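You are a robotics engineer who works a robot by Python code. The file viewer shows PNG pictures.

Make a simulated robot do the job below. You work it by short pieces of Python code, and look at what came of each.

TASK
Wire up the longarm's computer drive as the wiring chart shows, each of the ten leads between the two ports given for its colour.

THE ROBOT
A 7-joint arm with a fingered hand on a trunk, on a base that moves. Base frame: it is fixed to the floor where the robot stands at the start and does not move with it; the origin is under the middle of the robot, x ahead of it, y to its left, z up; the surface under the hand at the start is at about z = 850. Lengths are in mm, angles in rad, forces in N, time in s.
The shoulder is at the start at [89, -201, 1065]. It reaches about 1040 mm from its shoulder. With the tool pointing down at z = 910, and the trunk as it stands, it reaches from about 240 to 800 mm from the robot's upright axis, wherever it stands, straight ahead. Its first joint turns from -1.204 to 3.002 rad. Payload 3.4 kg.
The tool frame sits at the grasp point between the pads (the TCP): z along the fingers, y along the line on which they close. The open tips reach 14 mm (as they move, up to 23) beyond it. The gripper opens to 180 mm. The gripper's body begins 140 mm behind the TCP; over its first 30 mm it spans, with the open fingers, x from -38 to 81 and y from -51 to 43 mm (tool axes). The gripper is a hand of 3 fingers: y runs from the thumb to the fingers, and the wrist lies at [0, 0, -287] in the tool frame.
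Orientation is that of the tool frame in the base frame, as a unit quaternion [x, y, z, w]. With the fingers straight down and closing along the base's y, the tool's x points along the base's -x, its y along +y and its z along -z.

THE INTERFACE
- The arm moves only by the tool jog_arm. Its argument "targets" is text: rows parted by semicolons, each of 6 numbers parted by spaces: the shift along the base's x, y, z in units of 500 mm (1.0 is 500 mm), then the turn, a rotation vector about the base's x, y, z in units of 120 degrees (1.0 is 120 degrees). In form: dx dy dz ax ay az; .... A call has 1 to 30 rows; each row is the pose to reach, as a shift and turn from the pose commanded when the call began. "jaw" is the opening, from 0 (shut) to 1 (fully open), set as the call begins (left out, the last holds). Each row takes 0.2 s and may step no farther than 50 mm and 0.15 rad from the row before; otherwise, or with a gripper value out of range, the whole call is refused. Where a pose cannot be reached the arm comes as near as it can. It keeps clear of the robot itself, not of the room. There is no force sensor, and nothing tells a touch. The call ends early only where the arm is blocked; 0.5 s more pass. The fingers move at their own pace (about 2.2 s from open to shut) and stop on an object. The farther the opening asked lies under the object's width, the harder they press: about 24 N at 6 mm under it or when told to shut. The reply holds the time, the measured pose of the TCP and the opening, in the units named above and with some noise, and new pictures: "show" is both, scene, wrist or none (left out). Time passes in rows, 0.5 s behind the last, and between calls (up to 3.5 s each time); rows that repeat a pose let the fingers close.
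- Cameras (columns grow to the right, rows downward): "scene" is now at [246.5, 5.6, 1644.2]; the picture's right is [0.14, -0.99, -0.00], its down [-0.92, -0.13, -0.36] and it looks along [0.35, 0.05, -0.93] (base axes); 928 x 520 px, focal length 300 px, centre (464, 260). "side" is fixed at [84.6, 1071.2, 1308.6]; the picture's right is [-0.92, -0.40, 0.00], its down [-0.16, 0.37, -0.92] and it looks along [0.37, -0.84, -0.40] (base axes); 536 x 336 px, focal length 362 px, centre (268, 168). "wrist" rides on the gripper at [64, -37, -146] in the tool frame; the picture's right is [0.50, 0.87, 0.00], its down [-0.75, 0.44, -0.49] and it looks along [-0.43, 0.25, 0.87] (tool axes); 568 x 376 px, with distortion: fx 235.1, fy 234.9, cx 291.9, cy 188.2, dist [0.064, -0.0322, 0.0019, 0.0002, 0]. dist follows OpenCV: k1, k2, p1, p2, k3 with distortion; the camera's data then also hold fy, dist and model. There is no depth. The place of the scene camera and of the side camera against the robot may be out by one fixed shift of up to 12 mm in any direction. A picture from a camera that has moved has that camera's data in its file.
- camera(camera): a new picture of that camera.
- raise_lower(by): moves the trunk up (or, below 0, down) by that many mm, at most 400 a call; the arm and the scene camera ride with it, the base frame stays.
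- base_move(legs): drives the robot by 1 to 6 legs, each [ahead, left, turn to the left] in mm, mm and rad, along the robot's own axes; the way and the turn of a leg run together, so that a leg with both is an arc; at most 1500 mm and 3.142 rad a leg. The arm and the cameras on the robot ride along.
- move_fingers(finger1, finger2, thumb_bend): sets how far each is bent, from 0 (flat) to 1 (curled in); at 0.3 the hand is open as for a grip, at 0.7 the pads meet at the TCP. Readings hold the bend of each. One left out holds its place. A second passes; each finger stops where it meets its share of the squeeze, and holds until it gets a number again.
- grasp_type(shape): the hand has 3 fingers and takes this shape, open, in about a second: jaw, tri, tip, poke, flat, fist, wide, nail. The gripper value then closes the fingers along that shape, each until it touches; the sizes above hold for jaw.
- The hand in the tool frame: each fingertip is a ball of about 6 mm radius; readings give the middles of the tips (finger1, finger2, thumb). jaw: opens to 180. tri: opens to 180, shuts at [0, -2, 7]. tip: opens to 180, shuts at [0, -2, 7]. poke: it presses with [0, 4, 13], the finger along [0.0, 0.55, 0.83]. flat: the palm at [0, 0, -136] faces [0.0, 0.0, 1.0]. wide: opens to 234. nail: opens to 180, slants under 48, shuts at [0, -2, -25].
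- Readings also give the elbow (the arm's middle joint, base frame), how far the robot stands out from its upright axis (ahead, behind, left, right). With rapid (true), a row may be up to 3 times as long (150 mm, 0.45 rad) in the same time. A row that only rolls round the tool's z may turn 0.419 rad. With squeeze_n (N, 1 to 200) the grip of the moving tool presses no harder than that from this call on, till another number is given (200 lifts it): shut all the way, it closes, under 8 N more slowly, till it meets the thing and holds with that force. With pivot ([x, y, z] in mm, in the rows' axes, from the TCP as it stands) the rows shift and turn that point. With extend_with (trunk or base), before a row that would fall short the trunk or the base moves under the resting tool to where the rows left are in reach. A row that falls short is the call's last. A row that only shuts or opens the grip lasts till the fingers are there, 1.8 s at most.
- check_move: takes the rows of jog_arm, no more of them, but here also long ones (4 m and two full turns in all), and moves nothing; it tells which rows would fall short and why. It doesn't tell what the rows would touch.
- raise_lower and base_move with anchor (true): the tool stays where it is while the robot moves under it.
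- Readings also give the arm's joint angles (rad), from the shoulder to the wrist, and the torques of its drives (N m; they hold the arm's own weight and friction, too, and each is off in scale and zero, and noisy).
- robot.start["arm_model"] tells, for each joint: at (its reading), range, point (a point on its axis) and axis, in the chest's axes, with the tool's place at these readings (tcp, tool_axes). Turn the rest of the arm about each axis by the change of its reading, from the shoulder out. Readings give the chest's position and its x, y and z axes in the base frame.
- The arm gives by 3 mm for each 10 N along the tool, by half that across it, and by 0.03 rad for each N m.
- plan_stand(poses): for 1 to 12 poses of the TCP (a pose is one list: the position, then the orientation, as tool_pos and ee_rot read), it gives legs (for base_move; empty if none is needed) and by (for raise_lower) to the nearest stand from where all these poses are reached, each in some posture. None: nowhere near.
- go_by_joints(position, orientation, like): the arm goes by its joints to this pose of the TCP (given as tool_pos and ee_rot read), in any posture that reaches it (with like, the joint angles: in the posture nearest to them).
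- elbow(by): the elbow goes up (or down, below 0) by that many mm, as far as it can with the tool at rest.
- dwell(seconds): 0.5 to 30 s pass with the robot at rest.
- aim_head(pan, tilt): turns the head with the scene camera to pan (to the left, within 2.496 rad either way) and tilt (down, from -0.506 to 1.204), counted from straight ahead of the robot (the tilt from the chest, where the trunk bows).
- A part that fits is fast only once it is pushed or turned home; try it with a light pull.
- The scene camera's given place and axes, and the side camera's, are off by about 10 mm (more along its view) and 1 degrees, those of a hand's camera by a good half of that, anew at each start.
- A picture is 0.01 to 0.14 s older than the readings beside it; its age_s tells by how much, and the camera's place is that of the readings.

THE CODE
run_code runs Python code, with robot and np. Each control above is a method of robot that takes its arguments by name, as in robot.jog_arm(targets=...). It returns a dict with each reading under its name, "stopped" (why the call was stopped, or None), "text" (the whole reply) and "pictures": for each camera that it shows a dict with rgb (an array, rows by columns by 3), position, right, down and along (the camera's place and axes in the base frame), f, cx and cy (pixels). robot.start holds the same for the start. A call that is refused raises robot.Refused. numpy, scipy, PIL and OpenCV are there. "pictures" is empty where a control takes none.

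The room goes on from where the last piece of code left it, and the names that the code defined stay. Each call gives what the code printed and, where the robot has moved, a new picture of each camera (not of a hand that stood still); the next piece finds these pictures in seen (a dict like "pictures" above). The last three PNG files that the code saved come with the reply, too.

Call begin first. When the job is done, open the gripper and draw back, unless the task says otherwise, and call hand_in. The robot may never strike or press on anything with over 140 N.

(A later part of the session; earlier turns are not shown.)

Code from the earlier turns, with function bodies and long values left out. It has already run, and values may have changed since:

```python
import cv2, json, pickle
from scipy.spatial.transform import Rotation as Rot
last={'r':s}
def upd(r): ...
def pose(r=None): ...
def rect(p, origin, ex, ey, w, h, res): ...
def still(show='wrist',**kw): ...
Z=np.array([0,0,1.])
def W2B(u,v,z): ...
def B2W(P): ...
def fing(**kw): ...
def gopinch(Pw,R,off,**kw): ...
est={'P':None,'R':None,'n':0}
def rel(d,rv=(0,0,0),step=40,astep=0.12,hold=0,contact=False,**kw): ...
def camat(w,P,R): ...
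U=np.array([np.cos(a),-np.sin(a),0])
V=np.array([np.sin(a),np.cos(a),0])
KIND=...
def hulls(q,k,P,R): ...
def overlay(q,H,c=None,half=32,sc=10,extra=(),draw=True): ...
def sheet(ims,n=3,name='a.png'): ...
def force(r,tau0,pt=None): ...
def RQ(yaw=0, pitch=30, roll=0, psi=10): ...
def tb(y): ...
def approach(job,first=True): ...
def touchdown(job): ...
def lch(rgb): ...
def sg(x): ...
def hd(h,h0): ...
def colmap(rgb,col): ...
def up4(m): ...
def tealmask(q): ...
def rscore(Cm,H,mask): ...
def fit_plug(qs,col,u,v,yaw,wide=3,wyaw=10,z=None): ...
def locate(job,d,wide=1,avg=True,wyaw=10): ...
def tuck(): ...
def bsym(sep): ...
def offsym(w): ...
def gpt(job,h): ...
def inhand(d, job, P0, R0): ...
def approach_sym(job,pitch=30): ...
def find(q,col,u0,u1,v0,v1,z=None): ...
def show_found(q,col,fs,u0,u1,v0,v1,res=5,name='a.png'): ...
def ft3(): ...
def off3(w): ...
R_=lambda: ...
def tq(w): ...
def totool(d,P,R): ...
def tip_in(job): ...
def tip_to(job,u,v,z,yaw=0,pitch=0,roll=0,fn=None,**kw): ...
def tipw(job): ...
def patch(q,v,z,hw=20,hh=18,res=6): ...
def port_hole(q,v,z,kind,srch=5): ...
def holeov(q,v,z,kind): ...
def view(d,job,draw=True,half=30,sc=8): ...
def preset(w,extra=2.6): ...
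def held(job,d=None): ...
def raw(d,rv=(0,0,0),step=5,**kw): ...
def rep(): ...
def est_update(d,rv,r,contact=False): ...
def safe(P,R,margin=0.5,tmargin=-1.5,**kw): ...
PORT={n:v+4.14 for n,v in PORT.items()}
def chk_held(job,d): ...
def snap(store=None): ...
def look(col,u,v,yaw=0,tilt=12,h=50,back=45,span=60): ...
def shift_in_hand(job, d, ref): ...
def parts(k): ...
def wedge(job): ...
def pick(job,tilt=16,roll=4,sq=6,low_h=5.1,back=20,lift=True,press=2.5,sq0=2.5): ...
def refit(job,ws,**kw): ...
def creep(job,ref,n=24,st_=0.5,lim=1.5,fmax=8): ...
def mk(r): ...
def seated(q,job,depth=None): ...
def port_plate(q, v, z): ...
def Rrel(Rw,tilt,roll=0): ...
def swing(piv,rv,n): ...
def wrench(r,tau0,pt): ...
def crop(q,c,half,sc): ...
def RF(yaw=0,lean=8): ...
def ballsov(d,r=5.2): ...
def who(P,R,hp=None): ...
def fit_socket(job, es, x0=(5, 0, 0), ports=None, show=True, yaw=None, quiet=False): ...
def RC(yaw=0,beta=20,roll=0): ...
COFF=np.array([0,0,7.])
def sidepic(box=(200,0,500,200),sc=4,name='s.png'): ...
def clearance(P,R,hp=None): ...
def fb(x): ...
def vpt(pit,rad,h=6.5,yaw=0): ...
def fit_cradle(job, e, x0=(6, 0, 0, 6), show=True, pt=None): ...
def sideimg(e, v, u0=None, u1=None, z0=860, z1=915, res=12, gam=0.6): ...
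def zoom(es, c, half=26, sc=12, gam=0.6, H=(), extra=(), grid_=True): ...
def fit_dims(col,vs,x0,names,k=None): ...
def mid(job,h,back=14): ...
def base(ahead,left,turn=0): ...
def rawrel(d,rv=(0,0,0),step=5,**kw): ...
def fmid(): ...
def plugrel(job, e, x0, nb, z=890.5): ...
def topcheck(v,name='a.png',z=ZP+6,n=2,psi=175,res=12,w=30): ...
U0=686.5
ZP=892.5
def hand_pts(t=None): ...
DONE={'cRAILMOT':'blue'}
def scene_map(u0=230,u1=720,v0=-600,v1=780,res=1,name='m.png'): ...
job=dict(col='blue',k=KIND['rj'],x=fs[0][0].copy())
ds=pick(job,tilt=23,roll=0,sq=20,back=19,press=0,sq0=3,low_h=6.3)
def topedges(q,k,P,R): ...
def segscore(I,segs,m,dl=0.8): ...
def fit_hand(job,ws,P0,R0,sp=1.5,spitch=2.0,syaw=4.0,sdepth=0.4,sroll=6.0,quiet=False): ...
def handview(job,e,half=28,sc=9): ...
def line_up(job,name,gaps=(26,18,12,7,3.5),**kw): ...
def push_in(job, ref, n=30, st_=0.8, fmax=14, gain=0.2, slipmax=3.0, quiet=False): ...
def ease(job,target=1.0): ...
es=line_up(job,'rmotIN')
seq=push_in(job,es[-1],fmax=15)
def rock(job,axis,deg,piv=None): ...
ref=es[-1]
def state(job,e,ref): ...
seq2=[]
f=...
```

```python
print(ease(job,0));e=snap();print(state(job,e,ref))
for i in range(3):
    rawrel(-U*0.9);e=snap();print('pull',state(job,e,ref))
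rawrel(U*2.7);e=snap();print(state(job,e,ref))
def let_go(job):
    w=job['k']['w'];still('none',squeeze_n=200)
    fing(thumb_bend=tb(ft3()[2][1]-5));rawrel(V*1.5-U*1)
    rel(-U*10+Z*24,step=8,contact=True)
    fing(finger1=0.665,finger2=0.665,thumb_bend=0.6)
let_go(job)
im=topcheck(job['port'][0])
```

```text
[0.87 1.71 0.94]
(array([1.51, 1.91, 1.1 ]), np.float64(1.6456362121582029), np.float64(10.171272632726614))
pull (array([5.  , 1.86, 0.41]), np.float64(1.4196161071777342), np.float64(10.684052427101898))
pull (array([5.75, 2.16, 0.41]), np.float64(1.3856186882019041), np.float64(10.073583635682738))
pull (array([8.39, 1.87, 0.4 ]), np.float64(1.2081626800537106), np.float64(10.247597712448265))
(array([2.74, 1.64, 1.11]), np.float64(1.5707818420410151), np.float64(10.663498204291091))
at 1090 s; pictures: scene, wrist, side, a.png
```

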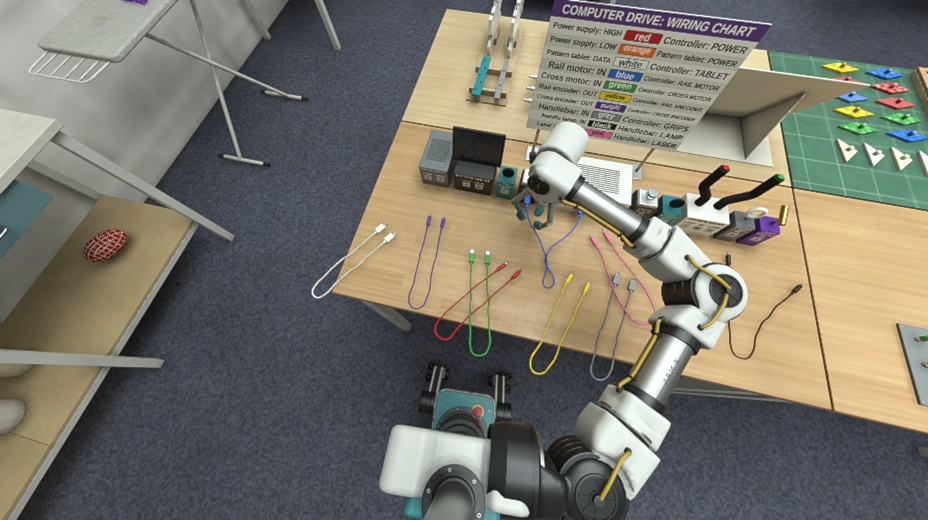

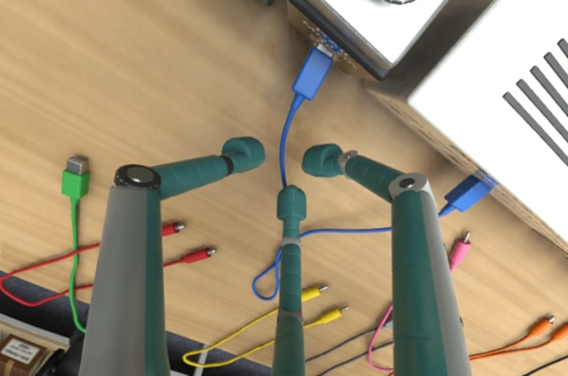

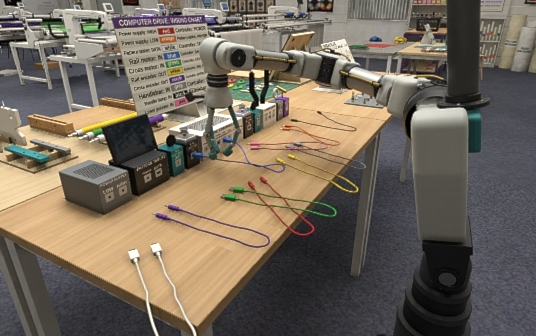

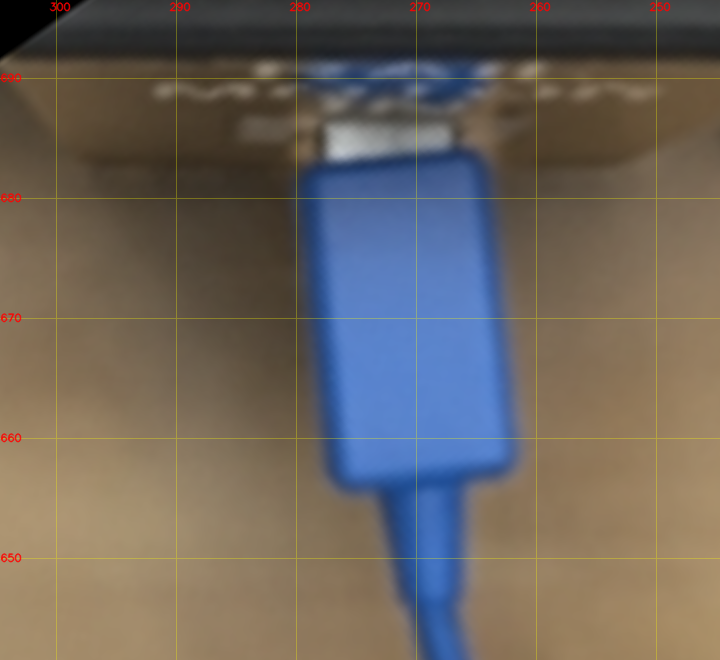

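```python
def fork_push(job,gap,half=9.0,over=7.5,fmax=14,lean=7,st_=1.5,dz=0,yaw=0,sq=200):
    k=job['k'];pv,pz=job['port'];col=job['col'];z=ZP-0.5
    gopinch(W2B(U0-80,pv,925),RQ(0,5,0,90),COFF)
    still('none',squeeze_n=200);fing(finger1=0.668,finger2=0.668,thumb_bend=0.45)
    ub=U0-gap-k['L']-13
    gopinch(W2B(ub-2,pv-1.5,z+14),RF(0,lean),fmid());e1=snap()
    x,PR,s=fit_plug([e1['q']],col,U0-gap-k['L']/2,pv-1.5,yaw,z=z,wide=3,wyaw=4);print('fit',x,round(s,2))
    vb=lambda x:x[1]-np.sin(np.radians(x[2]))*(k['L']/2+3)
    if s<0.25 or abs(x[1]-pv+1.5)>4: sheet([overlay(e1['q'],hulls(e1['q'],k,*PR),half=45,sc=7,extra=ballsov(e1))],1);raise RuntimeError('poor fit')
    gopinch(W2B(ub,vb(x),z+dz),RF(0,lean),fmid(),step=6);e2=snap()
    x,PR,s=fit_plug([e2['q']],col,*x,z=z,wide=1,wyaw=3);print('fit',x,round(s,2))
    if sq<200: still('none',squeeze_n=sq)
    fing(finger1=fb(half),finger2=fb(half));print(ft3())
    gopinch(W2B(x[0]-k['L']/2-8,(vb(x)+x[1])/2,z+dz),RF(0,lean),fmid(),step=4,contact=True);ref=snap();tau0=np.array(ref['r']['joint torques']);seq=[ref];u00=x[0]
    for i in range(int(np.ceil((3+gap+over)/st_))):
        if clearance(est['P']+U*(st_-2),est['R'])[0]<0.3: print('clearance');break
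        rawrel(U*st_);e=snap();seq.append(e);f=force(e['r'],tau0)
        x,PR,s=fit_plug([camat(e['w'],*pose(e['r']))],col,*x,z=z,wide=2,wyaw=3)
        print(i,'F',np.round(f,1),'moved %.1f'%(x[0]-u00),np.round(x[1:],1),round(s,2),ft3()[:2])
        if -f[0]>fmax or (-f[0]>8 and x[0]-u00>gap-0.7) or min(ft3()[0][1],ft3()[1][1])<-4: break
    rawrel(-U*(i*st_+4));still('none',squeeze_n=200);fing(finger1=0.665,finger2=0.665,thumb_bend=0.6)
    rel(Z*25-U*10,contact=True)
    return seq
seq=fork_push(job,2.7,yaw=4)
sheet([overlay(e['q'],[],c=(315,185),half=36,sc=4,draw=False) for e in seq],5,'b.png')
im=topcheck(job['port'][0])
```

```text
fit [672.45 269.63   6.17] 0.62
fit [672.09 270.27   6.86] 0.62
[[8.8, 5.8, 7.1], [-10.4, 5.1, 7.2], [-0.4, -61.9, 6.4]]
0 F [2.  0.3 1.1] moved -1.7 [269.7   8.1] 0.48 [[6.6, 0.3, 7.4], [-10.1, 5.7, 7.3]]
1 F [-3.5  0.3  1.7] moved 0.7 [272.1   3.8] 0.47 [[9.7, 5.1, 4.1], [-9.9, 4.3, 6.4]]
2 F [-4.8  0.3  1.2] moved 1.4 [271.8   1.5] 0.45 [[11.4, 6.5, 4.8], [-6.8, 6.5, 6.9]]
3 F [-7.5  0.8  0.7] moved 0.1 [273.    0.2] 0.46 [[10.5, 6.1, 4.8], [-6.6, 6.3, 6.4]]
4 F [-10.9   1.    0.8] moved 1.9 [271.9   0.2] 0.45 [[10.5, 6.1, 4.8], [-5.9, 4.6, 6.5]]
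5 F [-12.    1.    0.6] moved 1.0 [272.1   1. ] 0.45 [[10.2, 5.3, 5.6], [-5.9, 4.6, 6.5]]
6 F [-8.4  0.4  0.2] moved 0.5 [271.9  -0.3] 0.47 [[11.8, 2.0, 3.9], [-5.2, -0.5, 4.8]]
7 F [-9.   0.2  1.7] moved 1.2 [272.1  -0.5] 0.54 [[14.1, 1.9, 7.0], [-10.0, 5.9, 8.3]]
8 F [-9.4  0.6  0.6] moved 2.5 [272.3  -0.4] 0.53 [[12.6, 0.2, 5.8], [-9.2, 4.7, 6.0]]
at 1122 s; pictures: scene, wrist, side, b.png, a.png
```

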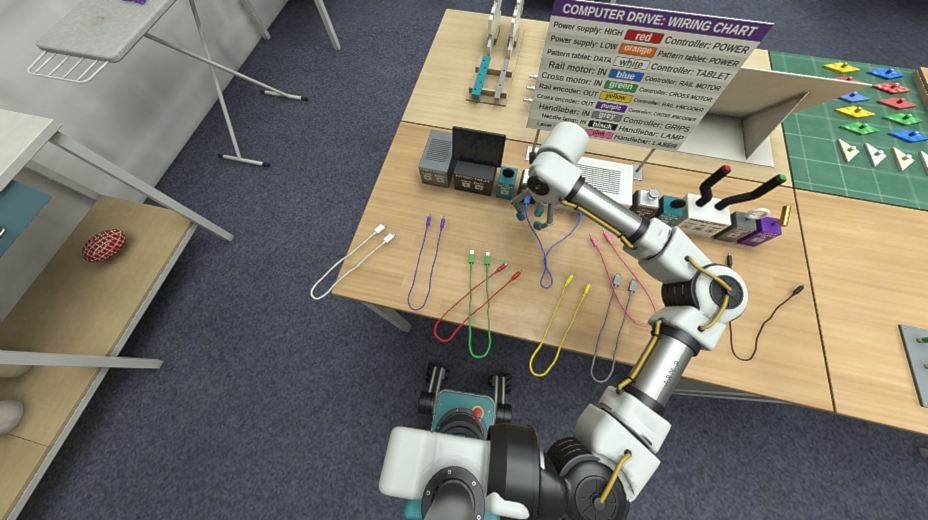

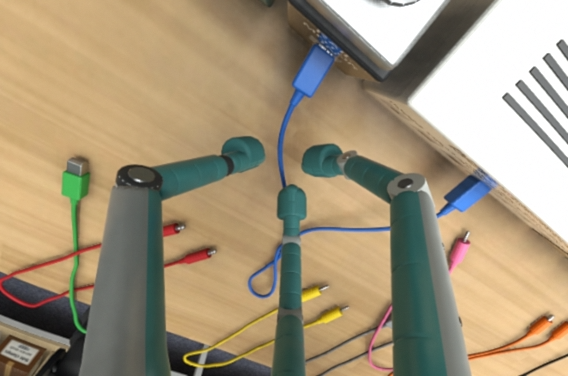

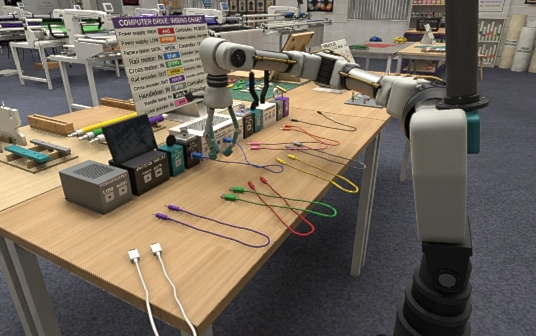

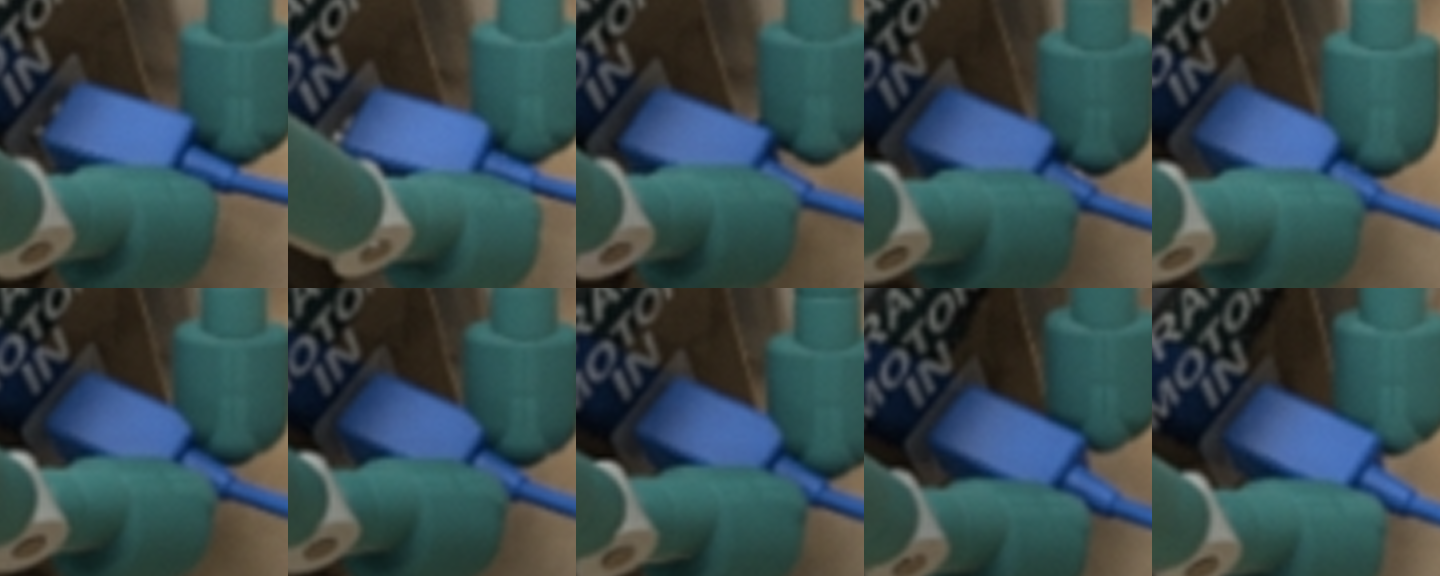

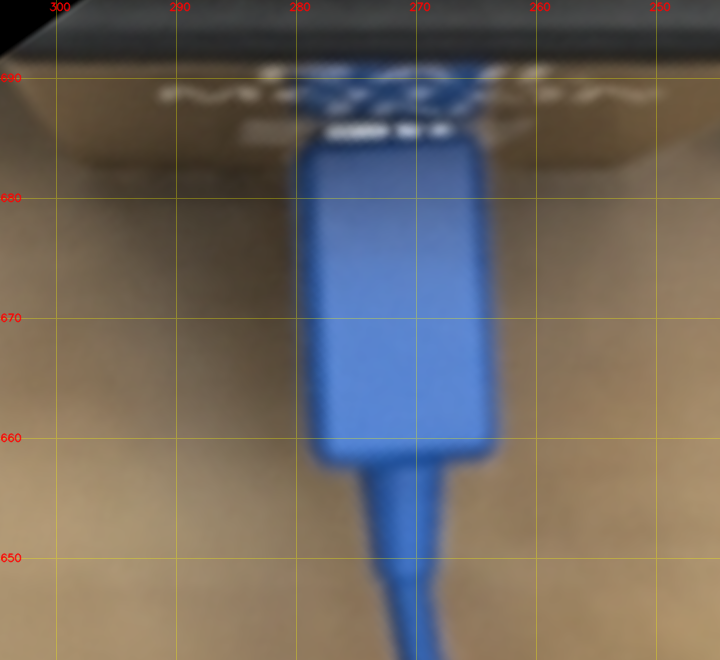

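```python
k=job['k'];pv,pz=job['port'];z=ZP-0.5
gopinch(W2B(U0-80,pv,925),RQ(0,5,0,90),COFF)
fing(finger1=fb(17),finger2=fb(17),thumb_bend=0.45)
gopinch(W2B(U0-24,pv-2.5,z+16),RF(0,16),np.array([0,7.2,7]));e1=snap()
gopinch(W2B(U0-21,pv-2.5,z),RF(0,16),np.array([0,7.2,7]),step=5);e2=snap();print(who(est['P'],est['R']))
still('none',squeeze_n=12);fing(finger1=0.69,finger2=0.69);ref=snap();print(ft3());tau0=np.array(ref['r']['joint torques']);seq=[e2,ref]
def facefit(e,ref,v0,v1,z0=903,z1=934):
    # how far the hand has really moved along u since ref, from the lettering on the face
    A=cv2.cvtColor(rect(ref['q'],W2B(U0,v1,z1),-V,-Z,v1-v0,z1-z0,2),cv2.COLOR_RGB2GRAY).astype(np.float32)
    qm=dict(ref['q']);qm['rgb']=np.repeat((tealmask(ref['q'])*255).astype(np.uint8)[...,None],3,2) if tealmask(ref['q']).shape==ref['q']['rgb'].shape[:2] else ref['q']['rgb']*0
    return A
for i in range(6):
    rawrel(-U*0.8);e=snap();seq.append(e);f=force(e['r'],tau0)
    print(i,np.round(f,1),np.round(B2W(np.array(e['r']['tool_pos'])-e['P']),1),ft3()[:2])
    if f[0]>6: break
sheet([overlay(e['q'],[],c=(305,180),half=30,sc=6,draw=False) for e in seq],4)
```

```text
(8, 10.4, array([-16., 313., 937.]), 14.9)
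[[12.8, 6.7, 9.4], [-11.9, 6.6, 9.3], [-0.7, -62.8, 6.5]]
0 [0.4 0.2 0.5] [ 1.2  0.1 -0.1] [[13.3, 7.1, 9.1], [-11.9, 6.6, 9.3]]
1 [ 1.  -0.2  0.1] [-0.3  0.1 -0.1] [[11.3, 6.9, 8.8], [-11.9, 6.6, 9.3]]
2 [ 1.3 -0.1 -0.1] [ 0.5  0.2 -0.2] [[12.3, 8.4, 9.2], [-11.9, 6.6, 9.3]]
3 [ 2.3  0.3 -0. ] [ 0.7  0.3 -1.5] [[13.6, 8.1, 8.7], [-12.1, 7.6, 8.5]]
4 [ 3.5  0.2 -1.4] [ 1.1 -0.1  0.9] [[11.5, 8.6, 8.1], [-12.2, 9.0, 9.3]]
5 [ 3.3  0.1 -1.2] [ 1.9 -0.1  0.9] [[13.5, 8.9, 8.7], [-12.2, 9.0, 9.3]]
at 1136 s; pictures: scene, wrist, side, a.png
```

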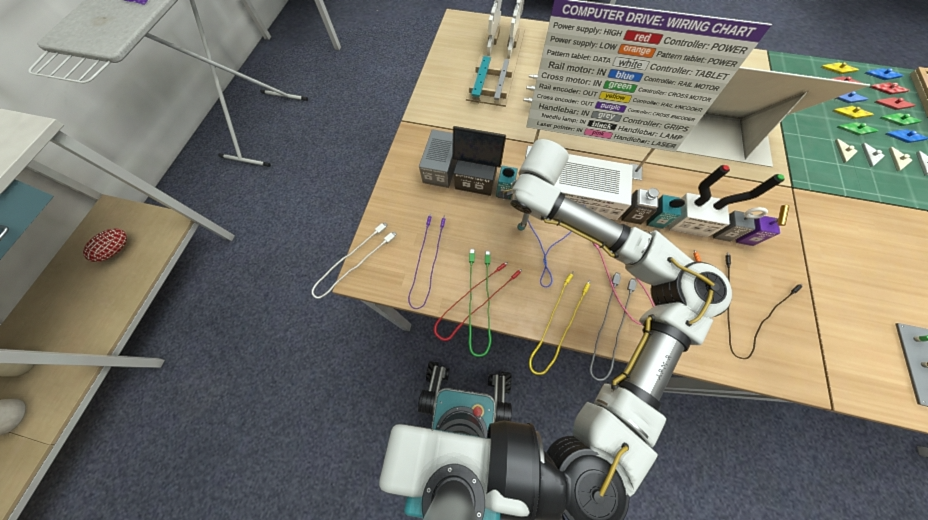

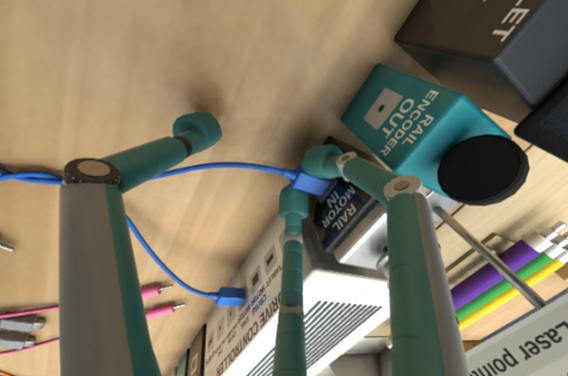

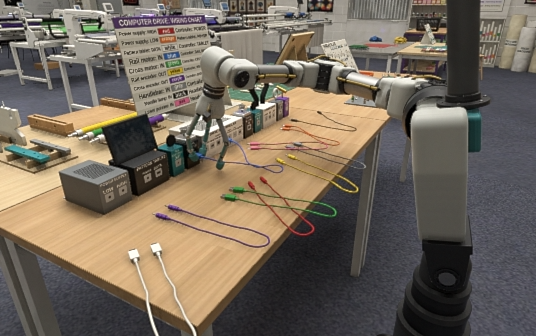

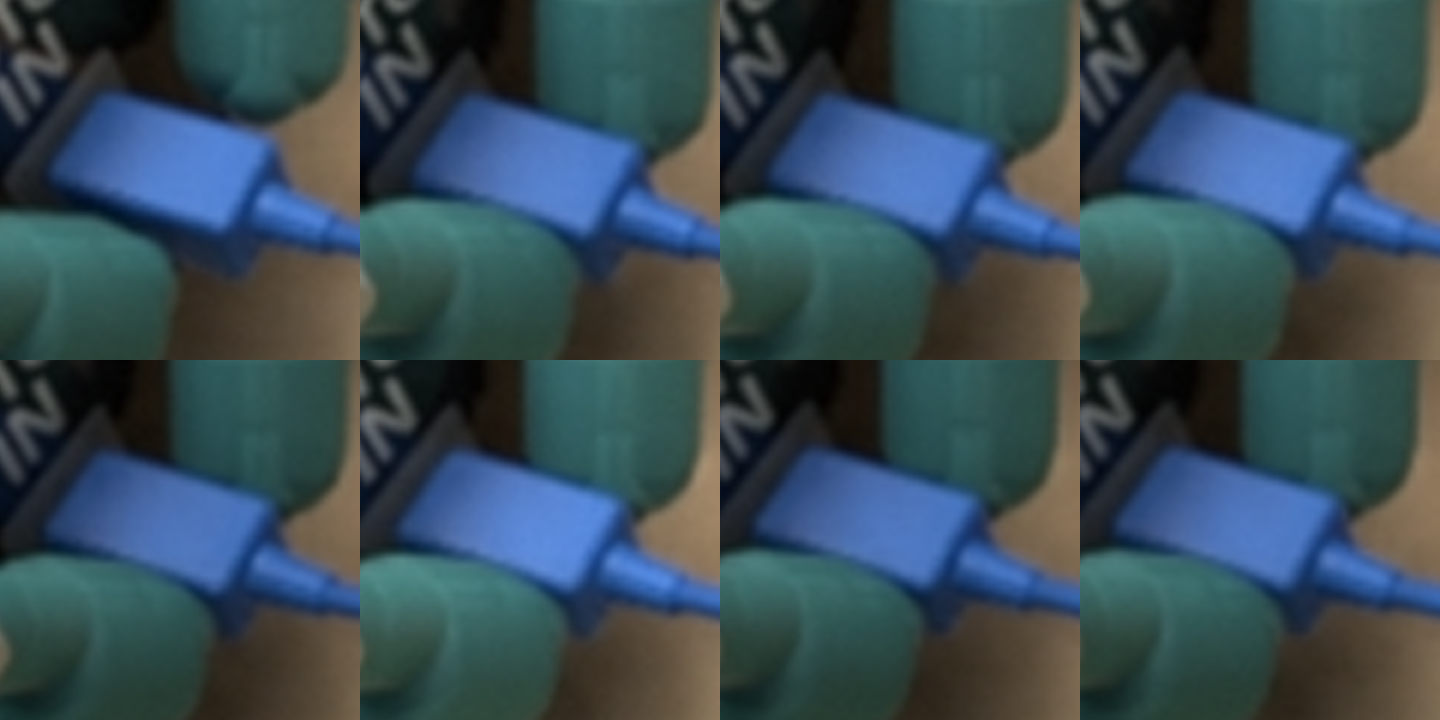

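```python
still('none',squeeze_n=200);fing(finger1=0.71,finger2=0.71);seq=[snap()];print(ft3(),force(last['r'],tau0))
for i in range(7):
    rawrel(-U*0.8);e=snap();seq.append(e);f=force(e['r'],tau0)
    print(i,np.round(f,1),np.round(B2W(np.array(e['r']['tool_pos'])-e['P']),1),ft3()[:2])
    if f[0]>6.5: break
sheet([overlay(e['q'],[],c=(305,180),half=30,sc=6,draw=False) for e in seq],4)
```

```text
[[12.5, 5.1, 9.4], [-12.0, 6.0, 9.6], [-0.7, -62.8, 6.5]] [ 3.99 -0.11 -0.24]
0 [ 4.  -0.1 -0.4] [ 1.9  0.2 -1.1] [[12.5, 5.1, 9.4], [-12.0, 6.0, 9.6]]
1 [ 4.4 -0.2  0. ] [ 2.3  0.4 -1.3] [[12.3, 6.4, 8.9], [-12.0, 6.0, 9.6]]
2 [ 5.3 -0.1 -0. ] [ 3.3 -0.3 -0.5] [[12.3, 6.4, 8.9], [-12.2, 6.5, 8.3]]
3 [ 4.3 -0.4 -1. ] [ 2.3 -0.1  0.6] [[12.3, 6.4, 8.9], [-12.2, 6.5, 8.3]]
4 [ 4.3 -0.3 -1.2] [ 3.1 -0.1  0.6] [[12.3, 6.4, 8.9], [-12.2, 6.5, 8.3]]
5 [ 4.9 -0.1 -0.9] [ 2.3 -2.  -0.2] [[11.5, 6.1, 9.2], [-12.2, 6.5, 8.3]]
6 [ 1.7  0.2 -0.5] [ 1.6  0.2 -0.6] [[6.9, 1.7, 7.1], [-7.0, 0.1, 6.7]]
at 1143 s; pictures: scene, wrist, side, a.png
```

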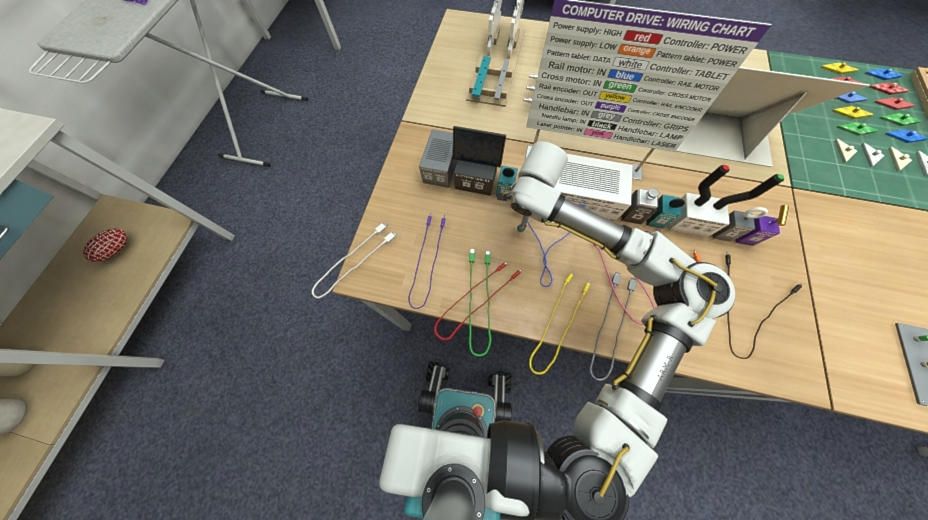

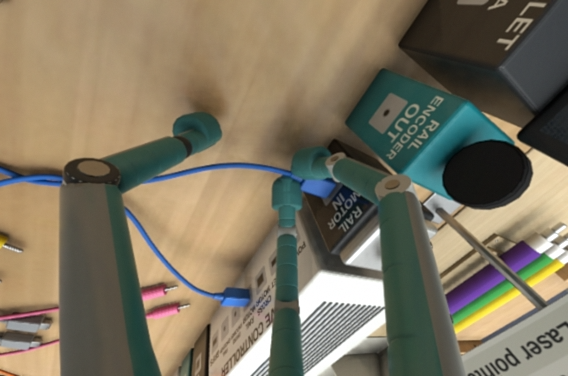

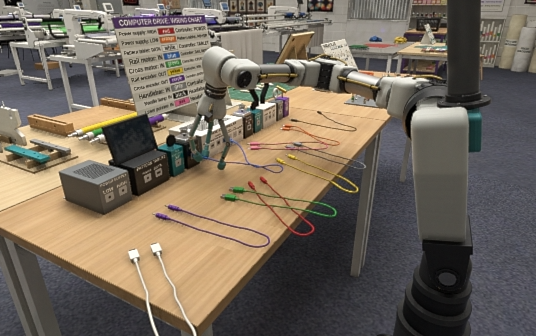

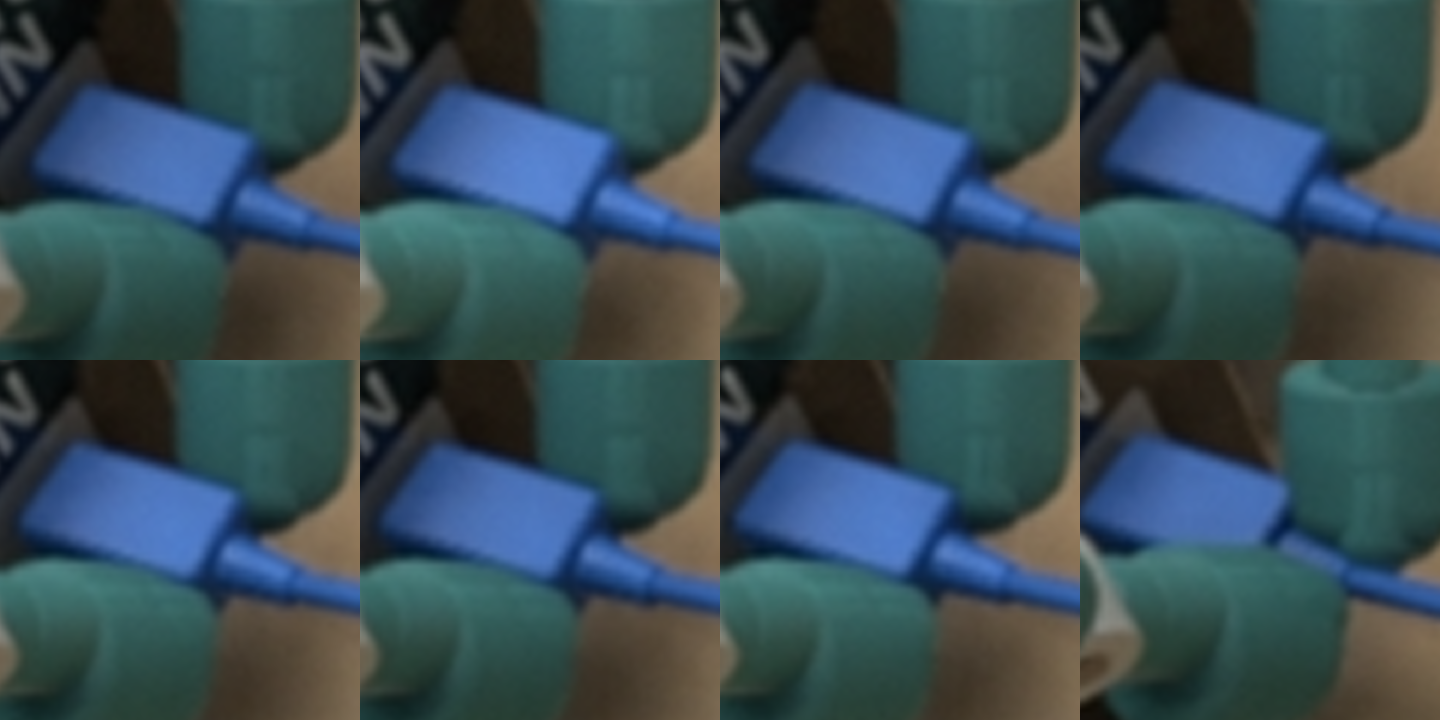

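```python
fing(finger1=0.69,finger2=0.69)
for i in range(9):
    rawrel(U*1.5);r=still('none');f=force(r,tau0);print(i,np.round(f,1),ft3()[:2])
    if f[0]<-12 or min(ft3()[0][1],ft3()[1][1])<-3: break
rawrel(-U*5);fing(finger1=0.655,finger2=0.655);rawrel(-U*8+Z*6);rel(Z*25-U*10,contact=True);fing(finger1=0.665,finger2=0.665,thumb_bend=0.6)
im=topcheck(job['port'][0])
```

```text
0 [-3.9  0.8 -1. ] [[6.9, 2.2, 6.6], [-10.4, 1.3, 6.6]]
1 [-5.5  0.9 -1.3] [[6.3, 0.8, 6.0], [-10.4, 1.3, 6.6]]
2 [-6.4  0.6 -0.7] [[6.7, 0.3, 5.2], [-10.8, 0.7, 7.4]]
3 [-12.1   1.4  -0.4] [[9.5, 1.2, 8.1], [-6.2, 1.1, 5.8]]
at 1157 s; pictures: scene, wrist, side, a.png
```

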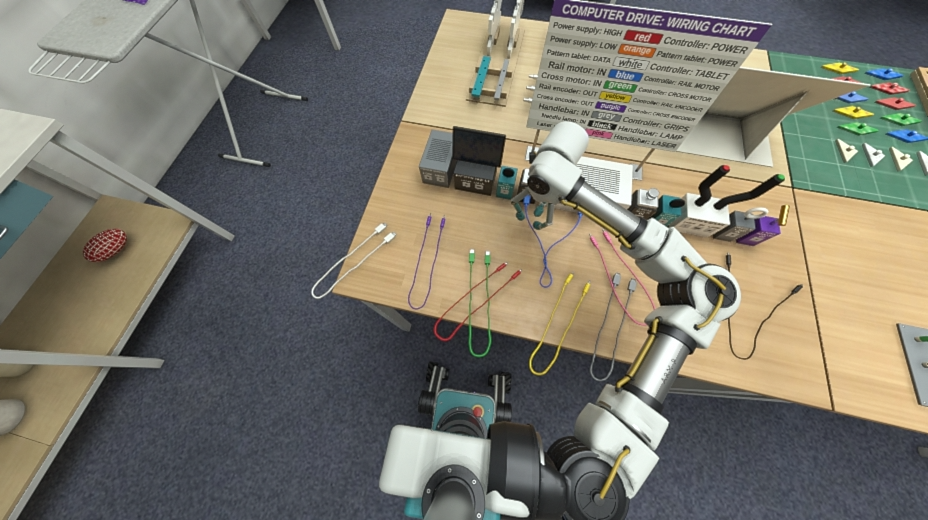

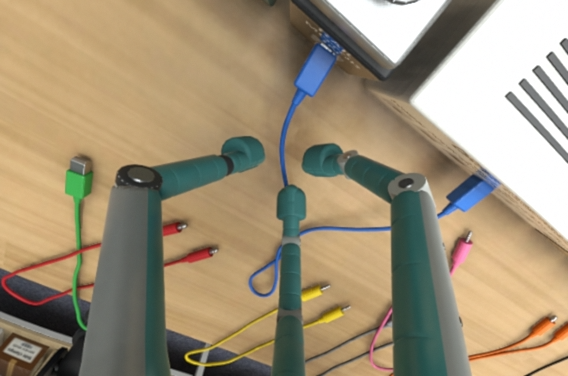

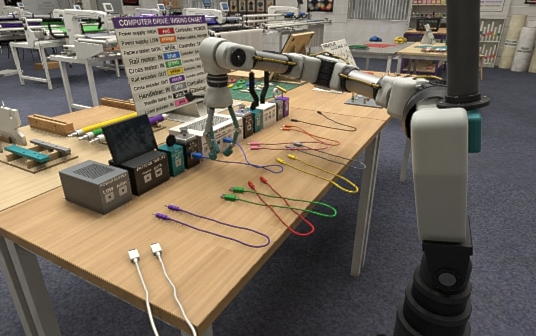

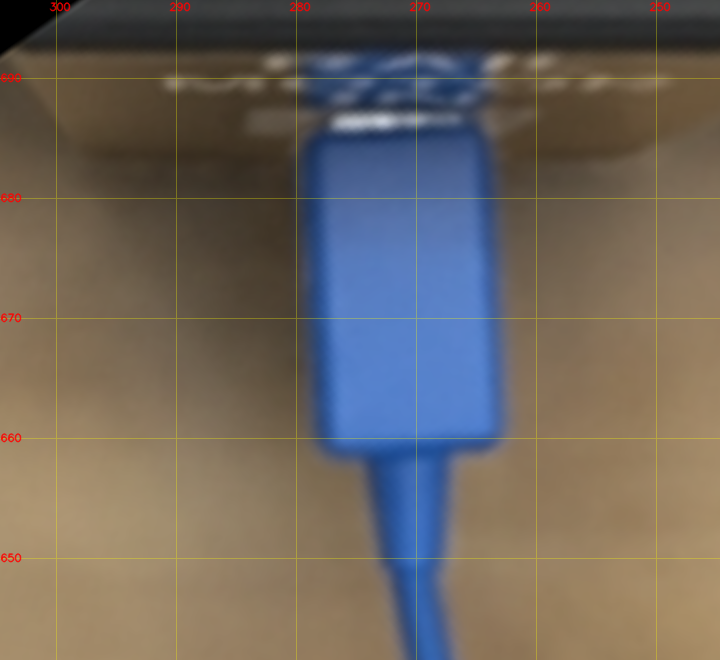

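```python
DONE['rmotIN']='blue'
gopinch(W2B(540,200,950),RQ(0,8,0,80),COFF)
fs=look('yellow',458,80,-18,h=50,back=15,span=70)
```

```text
yellow [460.58 116.82 -19.03] 0.54
yellow [451.07  63.61 -17.12] 0.77
at 1162 s; pictures: scene, wrist, side, a.png
```

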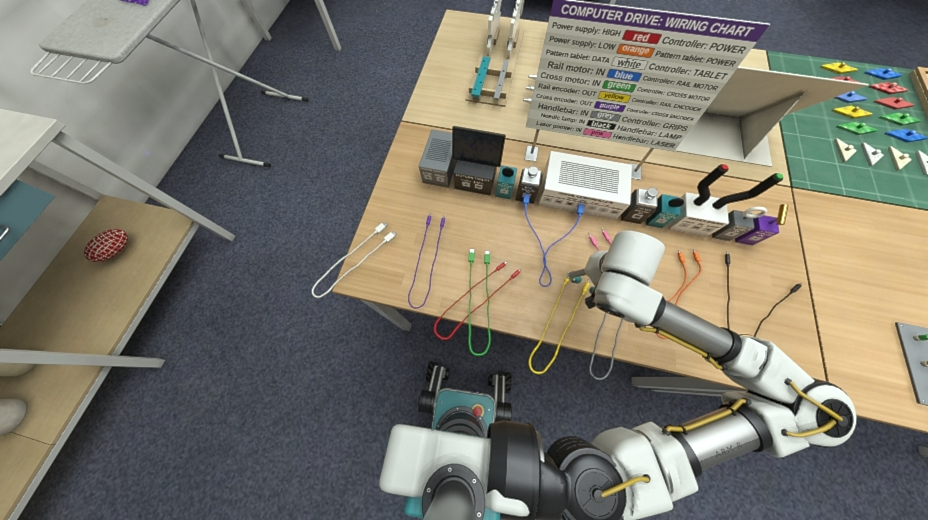

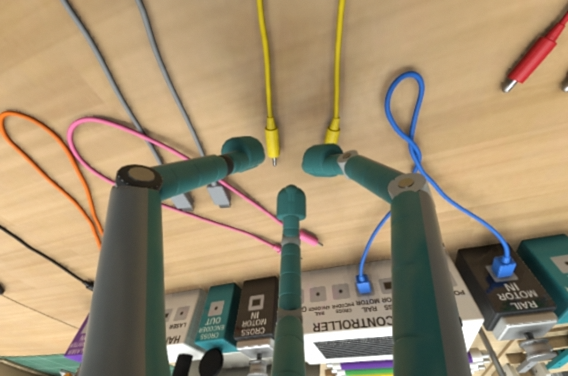

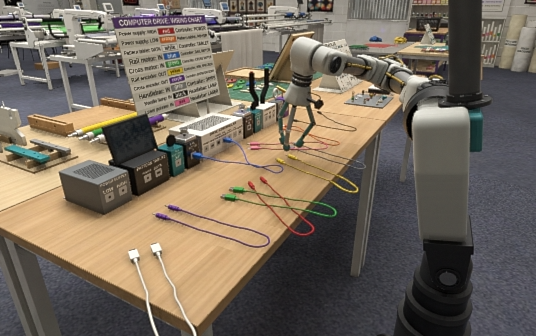

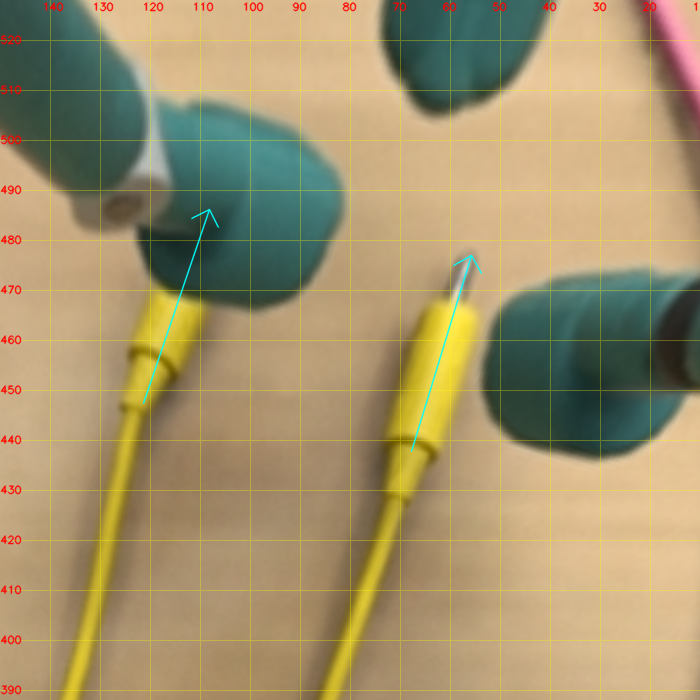

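```python
def pick2(job,tilt=20,roll=2,sq=12,low_h=5.1,back=22,press=2.5,sq0=3,fbend=0.712,wait=1.0):
    k=job['k'];job['back']=back;w=k['w']
    R_=lambda:RQ(job['x'][2],tilt,roll,0)
    still('none',squeeze_n=200);yt=2.3-(w+10.4)-3.0
    fing(finger1=0.68,finger2=0.68,thumb_bend=tb(yt-5));fing(finger1=fbend,finger2=fbend,thumb_bend=tb(yt));still('none');t=np.array(ft3());print('preset',ft3())
    off=np.array([0,2.4-5.2-w/2-1.2,7.])
    gopinch(mid(job,32,back),R_(),off);d=snap();locate(job,d,3,False)
    gopinch(mid(job,17,back),R_(),off,step=8);d=snap();locate(job,d,1)
    t=np.array([[4,2.4,7],[-4,2.4,7],[0,yt,7]]);low=min((R_().apply(t-off))[:,2])
    gopinch(mid(job,low_h+3-low,back),R_(),off,step=5)
    gopinch(mid(job,low_h-low,back),R_(),off,step=2,contact=True,tmargin=-3.5)
    ds=[snap()];PR=locate(job,ds[0],avg=False);job['Pin'],job['Rin']=totool(ds[0],*PR);tau0=np.array(last['r']['joint torques'])
    r=still('none',jaw=0,squeeze_n=sq0);upd(robot.dwell(seconds=0.5));ds.append(snap());print('shut',ft3(),last['r']['width'])
    job['Pin']=job['Pin']+[0,1.1,0]
    job['Pin'],job['Rin'],_=fit_hand(job,[ds[1]['w']],job['Pin'],job['Rin'],spitch=0.5,sroll=0.5);print(np.round(wedge(job),1).tolist())
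    if press:
        rel([0,0,-press],step=1,contact=True);ds.append(snap());print('pressed',ft3(),force(last['r'],tau0),shift_in_hand(job,ds[-1],ds[1]))
    r=still('none',jaw=0,squeeze_n=sq);upd(robot.dwell(seconds=wait));ds.append(snap());print('squeezed',ft3(),force(last['r'],tau0),shift_in_hand(job,ds[-1],ds[1]))
    rel([0,0,4+press],step=2,contact=True);rel([0,0,4],step=6,contact=True);ds.append(snap());print('lifted',ft3(),shift_in_hand(job,ds[-1],ds[1]))
    return ds
job=dict(col='yellow',k=KIND['jack'],x=fs[0][0].copy())
ds=pick2(job)
for i in range(4):
    upd(robot.dwell(seconds=4));ds.append(snap());print(last['r']['time'],ft3(),shift_in_hand(job,ds[-1],ds[1]))
sheet([view(d,job,half=30,sc=5) for d in ds],5)
```

```text
preset [[5.3, 1.8, 5.5], [-5.0, 2.1, 6.0], [0.6, -21.2, 7.5]]
Traceback (most recent call last):
  File "code133", line 22, in <module>
    ds=pick2(job)
  File "code133", line 7, in pick2
    gopinch(mid(job,32,back),R_(),off);d=snap();locate(job,d,3,False)
    ~~~~~~~^^^^^^^^^^^^^^^^^^^^^^^^^^^
  File "code20", line 6, in gopinch
    return safe(np.array(Pw)-R.apply(off),R,**kw)
  File "code53", line 48, in safe
    if 'every row is in reach' not in t: raise RuntimeError('unreachable: '+t)
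                                         ^^^^^^^^^^^^^^^^^^^^^^^^^^^^^^^^^^^^^
RuntimeError: unreachable: would fall short: row 1 (row 1: joint 4 at its end (1 is at the shoulder); short by 30.0 mm and 0.297 rad; another posture of the arm reaches the last pose; with extend_with the robot looks for a place from which the rows are in reach)
fingertips at the last pose, as now bent (base frame): [[462.0, 89.0, 885.0], [471.0, 85.0, 888.0], [457.0, 65.0, 885.0]]
at 1165 s; pictures: scene, wrist, side
```

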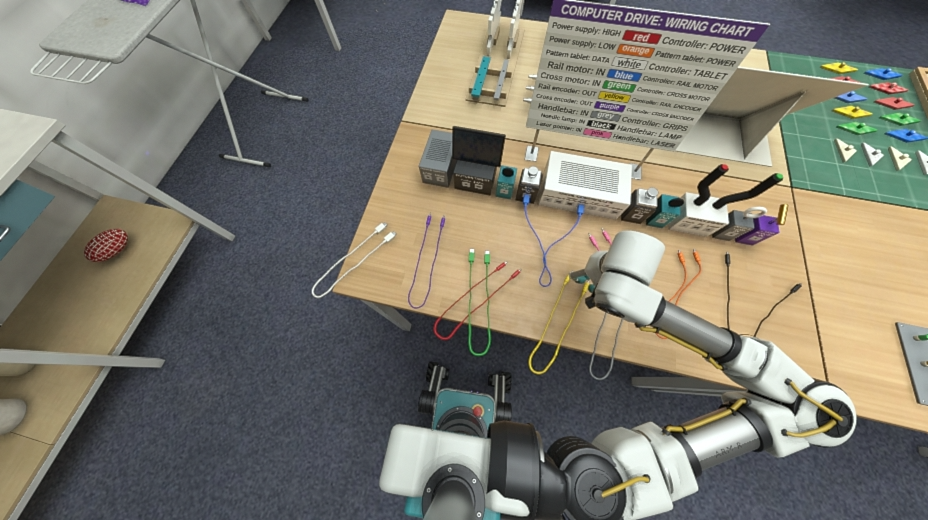

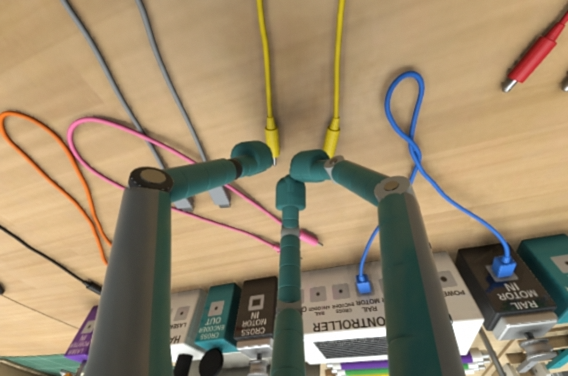

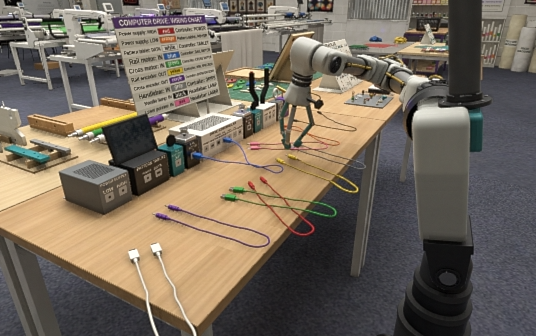

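```python
rel(Z*20);base(-90,20)
ds=pick2(job)
for i in range(4):
    upd(robot.dwell(seconds=4));ds.append(snap());print(last['r']['time'],ft3(),shift_in_hand(job,ds[-1],ds[1]))
sheet([view(d,job,half=30,sc=5) for d in ds],5)
```

```text
base at [-125.6, 337.1, -0.002]
preset [[5.3, 1.9, 7.5], [-5.6, 3.5, 7.4], [-0.4, -22.1, 6.9]]
fit [464.94 113.77 -23.26] 0.62
fit [467.47 114.   -23.48] 0.78
fit [466.74 114.87 -20.28] 0.78
shut [[5.3, 3.1, 7.4], [-6.0, 2.6, 7.6], [0.5, -18.9, 7.5]] 10.6
hand fit: shift [ 0.4  -0.07  0.06] yaw,pitch,roll [-0.32 -0.18  0.  ] score 6.03 0.55
[[-26.3, 10.5, -0.9], [-15.7, 9.3, 2.8], [-22.8, -11.8, -0.1]]
pressed [[3.8, 1.9, 7.2], [-6.0, 2.6, 7.6], [0.5, -18.9, 7.5]] [0.47 0.07 3.56] [-0.24  0.62  1.  ]
squeezed [[4.2, 2.8, 7.6], [-3.7, 1.6, 6.7], [-0.2, -16.3, 5.8]] [ 0.71 -0.57  3.  ] [1.02 1.28 0.96]
lifted [[4.2, 2.8, 7.6], [-3.7, 1.6, 6.7], [-0.2, -16.3, 5.8]] [1.31 1.06 0.94]
1189.0 [[4.2, 2.8, 7.6], [-3.7, 1.6, 6.7], [-0.2, -16.3, 5.8]] [1.3  1.06 0.94]
1193.3 [[4.2, 2.8, 7.6], [-3.7, 1.6, 6.7], [-0.2, -16.3, 5.8]] [1.3  1.06 0.94]
1197.6 [[4.2, 2.8, 7.6], [-3.7, 1.6, 6.7], [-0.2, -16.3, 5.8]] [1.3  1.07 0.94]
1201.9 [[4.2, 2.8, 7.6], [-3.7, 1.6, 6.7], [-0.2, -16.3, 5.8]] [1.3  1.06 0.94]
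at 1202 s; pictures: scene, wrist, side, a.png
```

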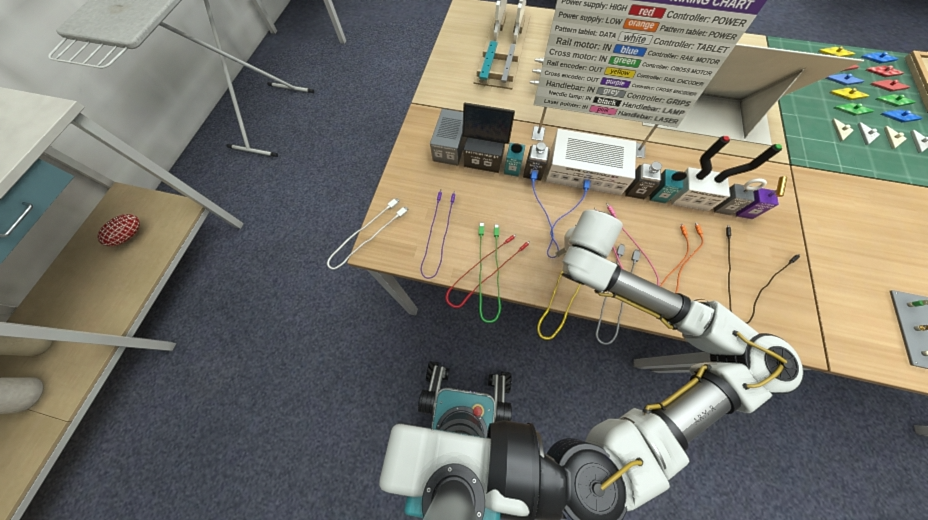

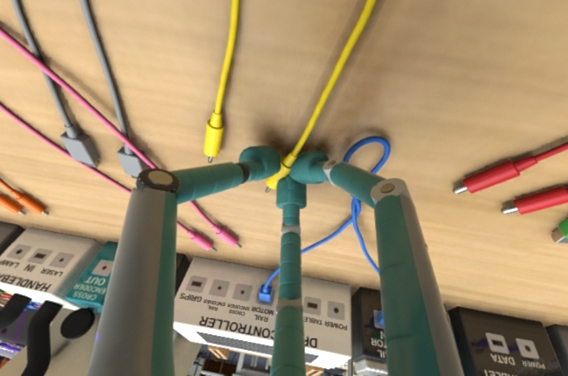

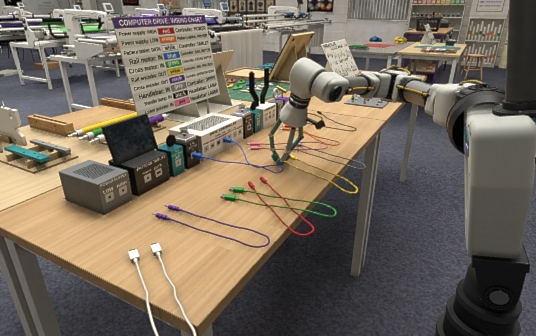

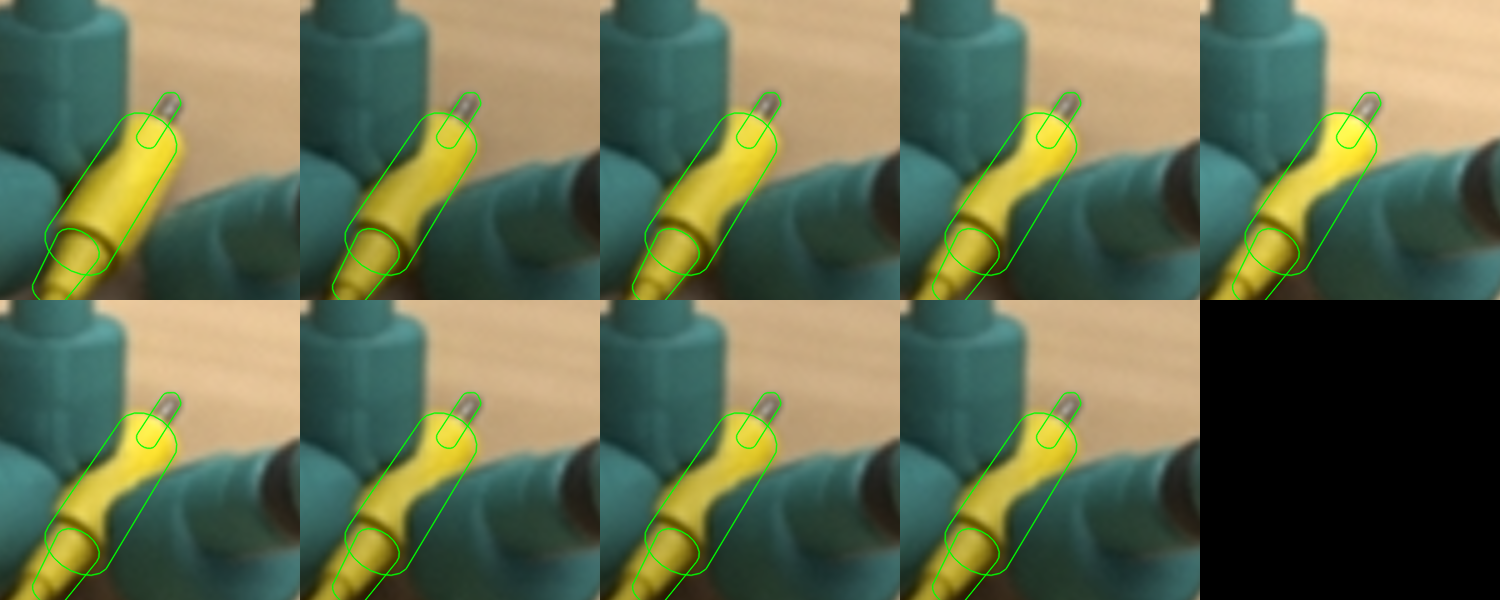

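```python
refit(job,[d['w'] for d in ds[-3:]],spitch=1.0);ims=handview(job,ds[-1],sc=7)
rel(Z*90,step=20);e=snap();chk_held(job,e)
tip_to(job,560,300,960,step=20);e=snap();chk_held(job,e);print(shift_in_hand(job,e,ds[-1]))
tip_to(job,U0-50,PORT['rencOUT'],ZP+10,step=20);e1=snap();refit(job,[e['w'],e1['w']],spitch=1.0)
es=line_up(job,'rencOUT',gaps=(26,18,11,6,3.5));print(who(est['P']+U*16.5,est['R']),shift_in_hand(job,es[-1],ds[-1]))
sheet(ims,2,'b.png')
sheet([view(x,job,half=30,sc=6) for x in es[1:]],4)
```

```text
hand fit: shift [0.39 0.47 0.08] yaw,pitch,roll [-1.99 -0.65  0.  ] score 5.88 0.38
in hand [-20.48  -6.19  15.57] [-0.93  0.01  0.36] tips on plug [[-25.8, 9.4, -1.0], [-18.7, 7.9, 2.6], [-22.6, -9.9, 1.6]]
[ 0.14 -0.03  0.97]
hand fit: shift [-0.21  0.1   0.02] yaw,pitch,roll [-0.69 -0.33  0.  ] score 6.51 0.36
in hand [-20.62  -6.58  15.64] [-0.93  0.    0.36] tips on plug [[-26.0, 9.4, -1.1], [-19.0, 8.1, 2.5], [-22.6, -9.8, 1.5]]
26 hole [343.52 891.2    0.98] held 0.35
18 hole [343.8  891.4    0.98] held 0.34
11 hole [343.93 891.46   0.99] held 0.35
6 hole [344.13 891.58   0.98] held 0.34
3.5 hole [343.82 892.3    0.97] held 0.36
(30, 2.9, array([ -8., 366., 940.]), 31.9) [ 0.26 -0.34  0.98]
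at 1215 s; pictures: scene, wrist, side, b.png, a.png
```

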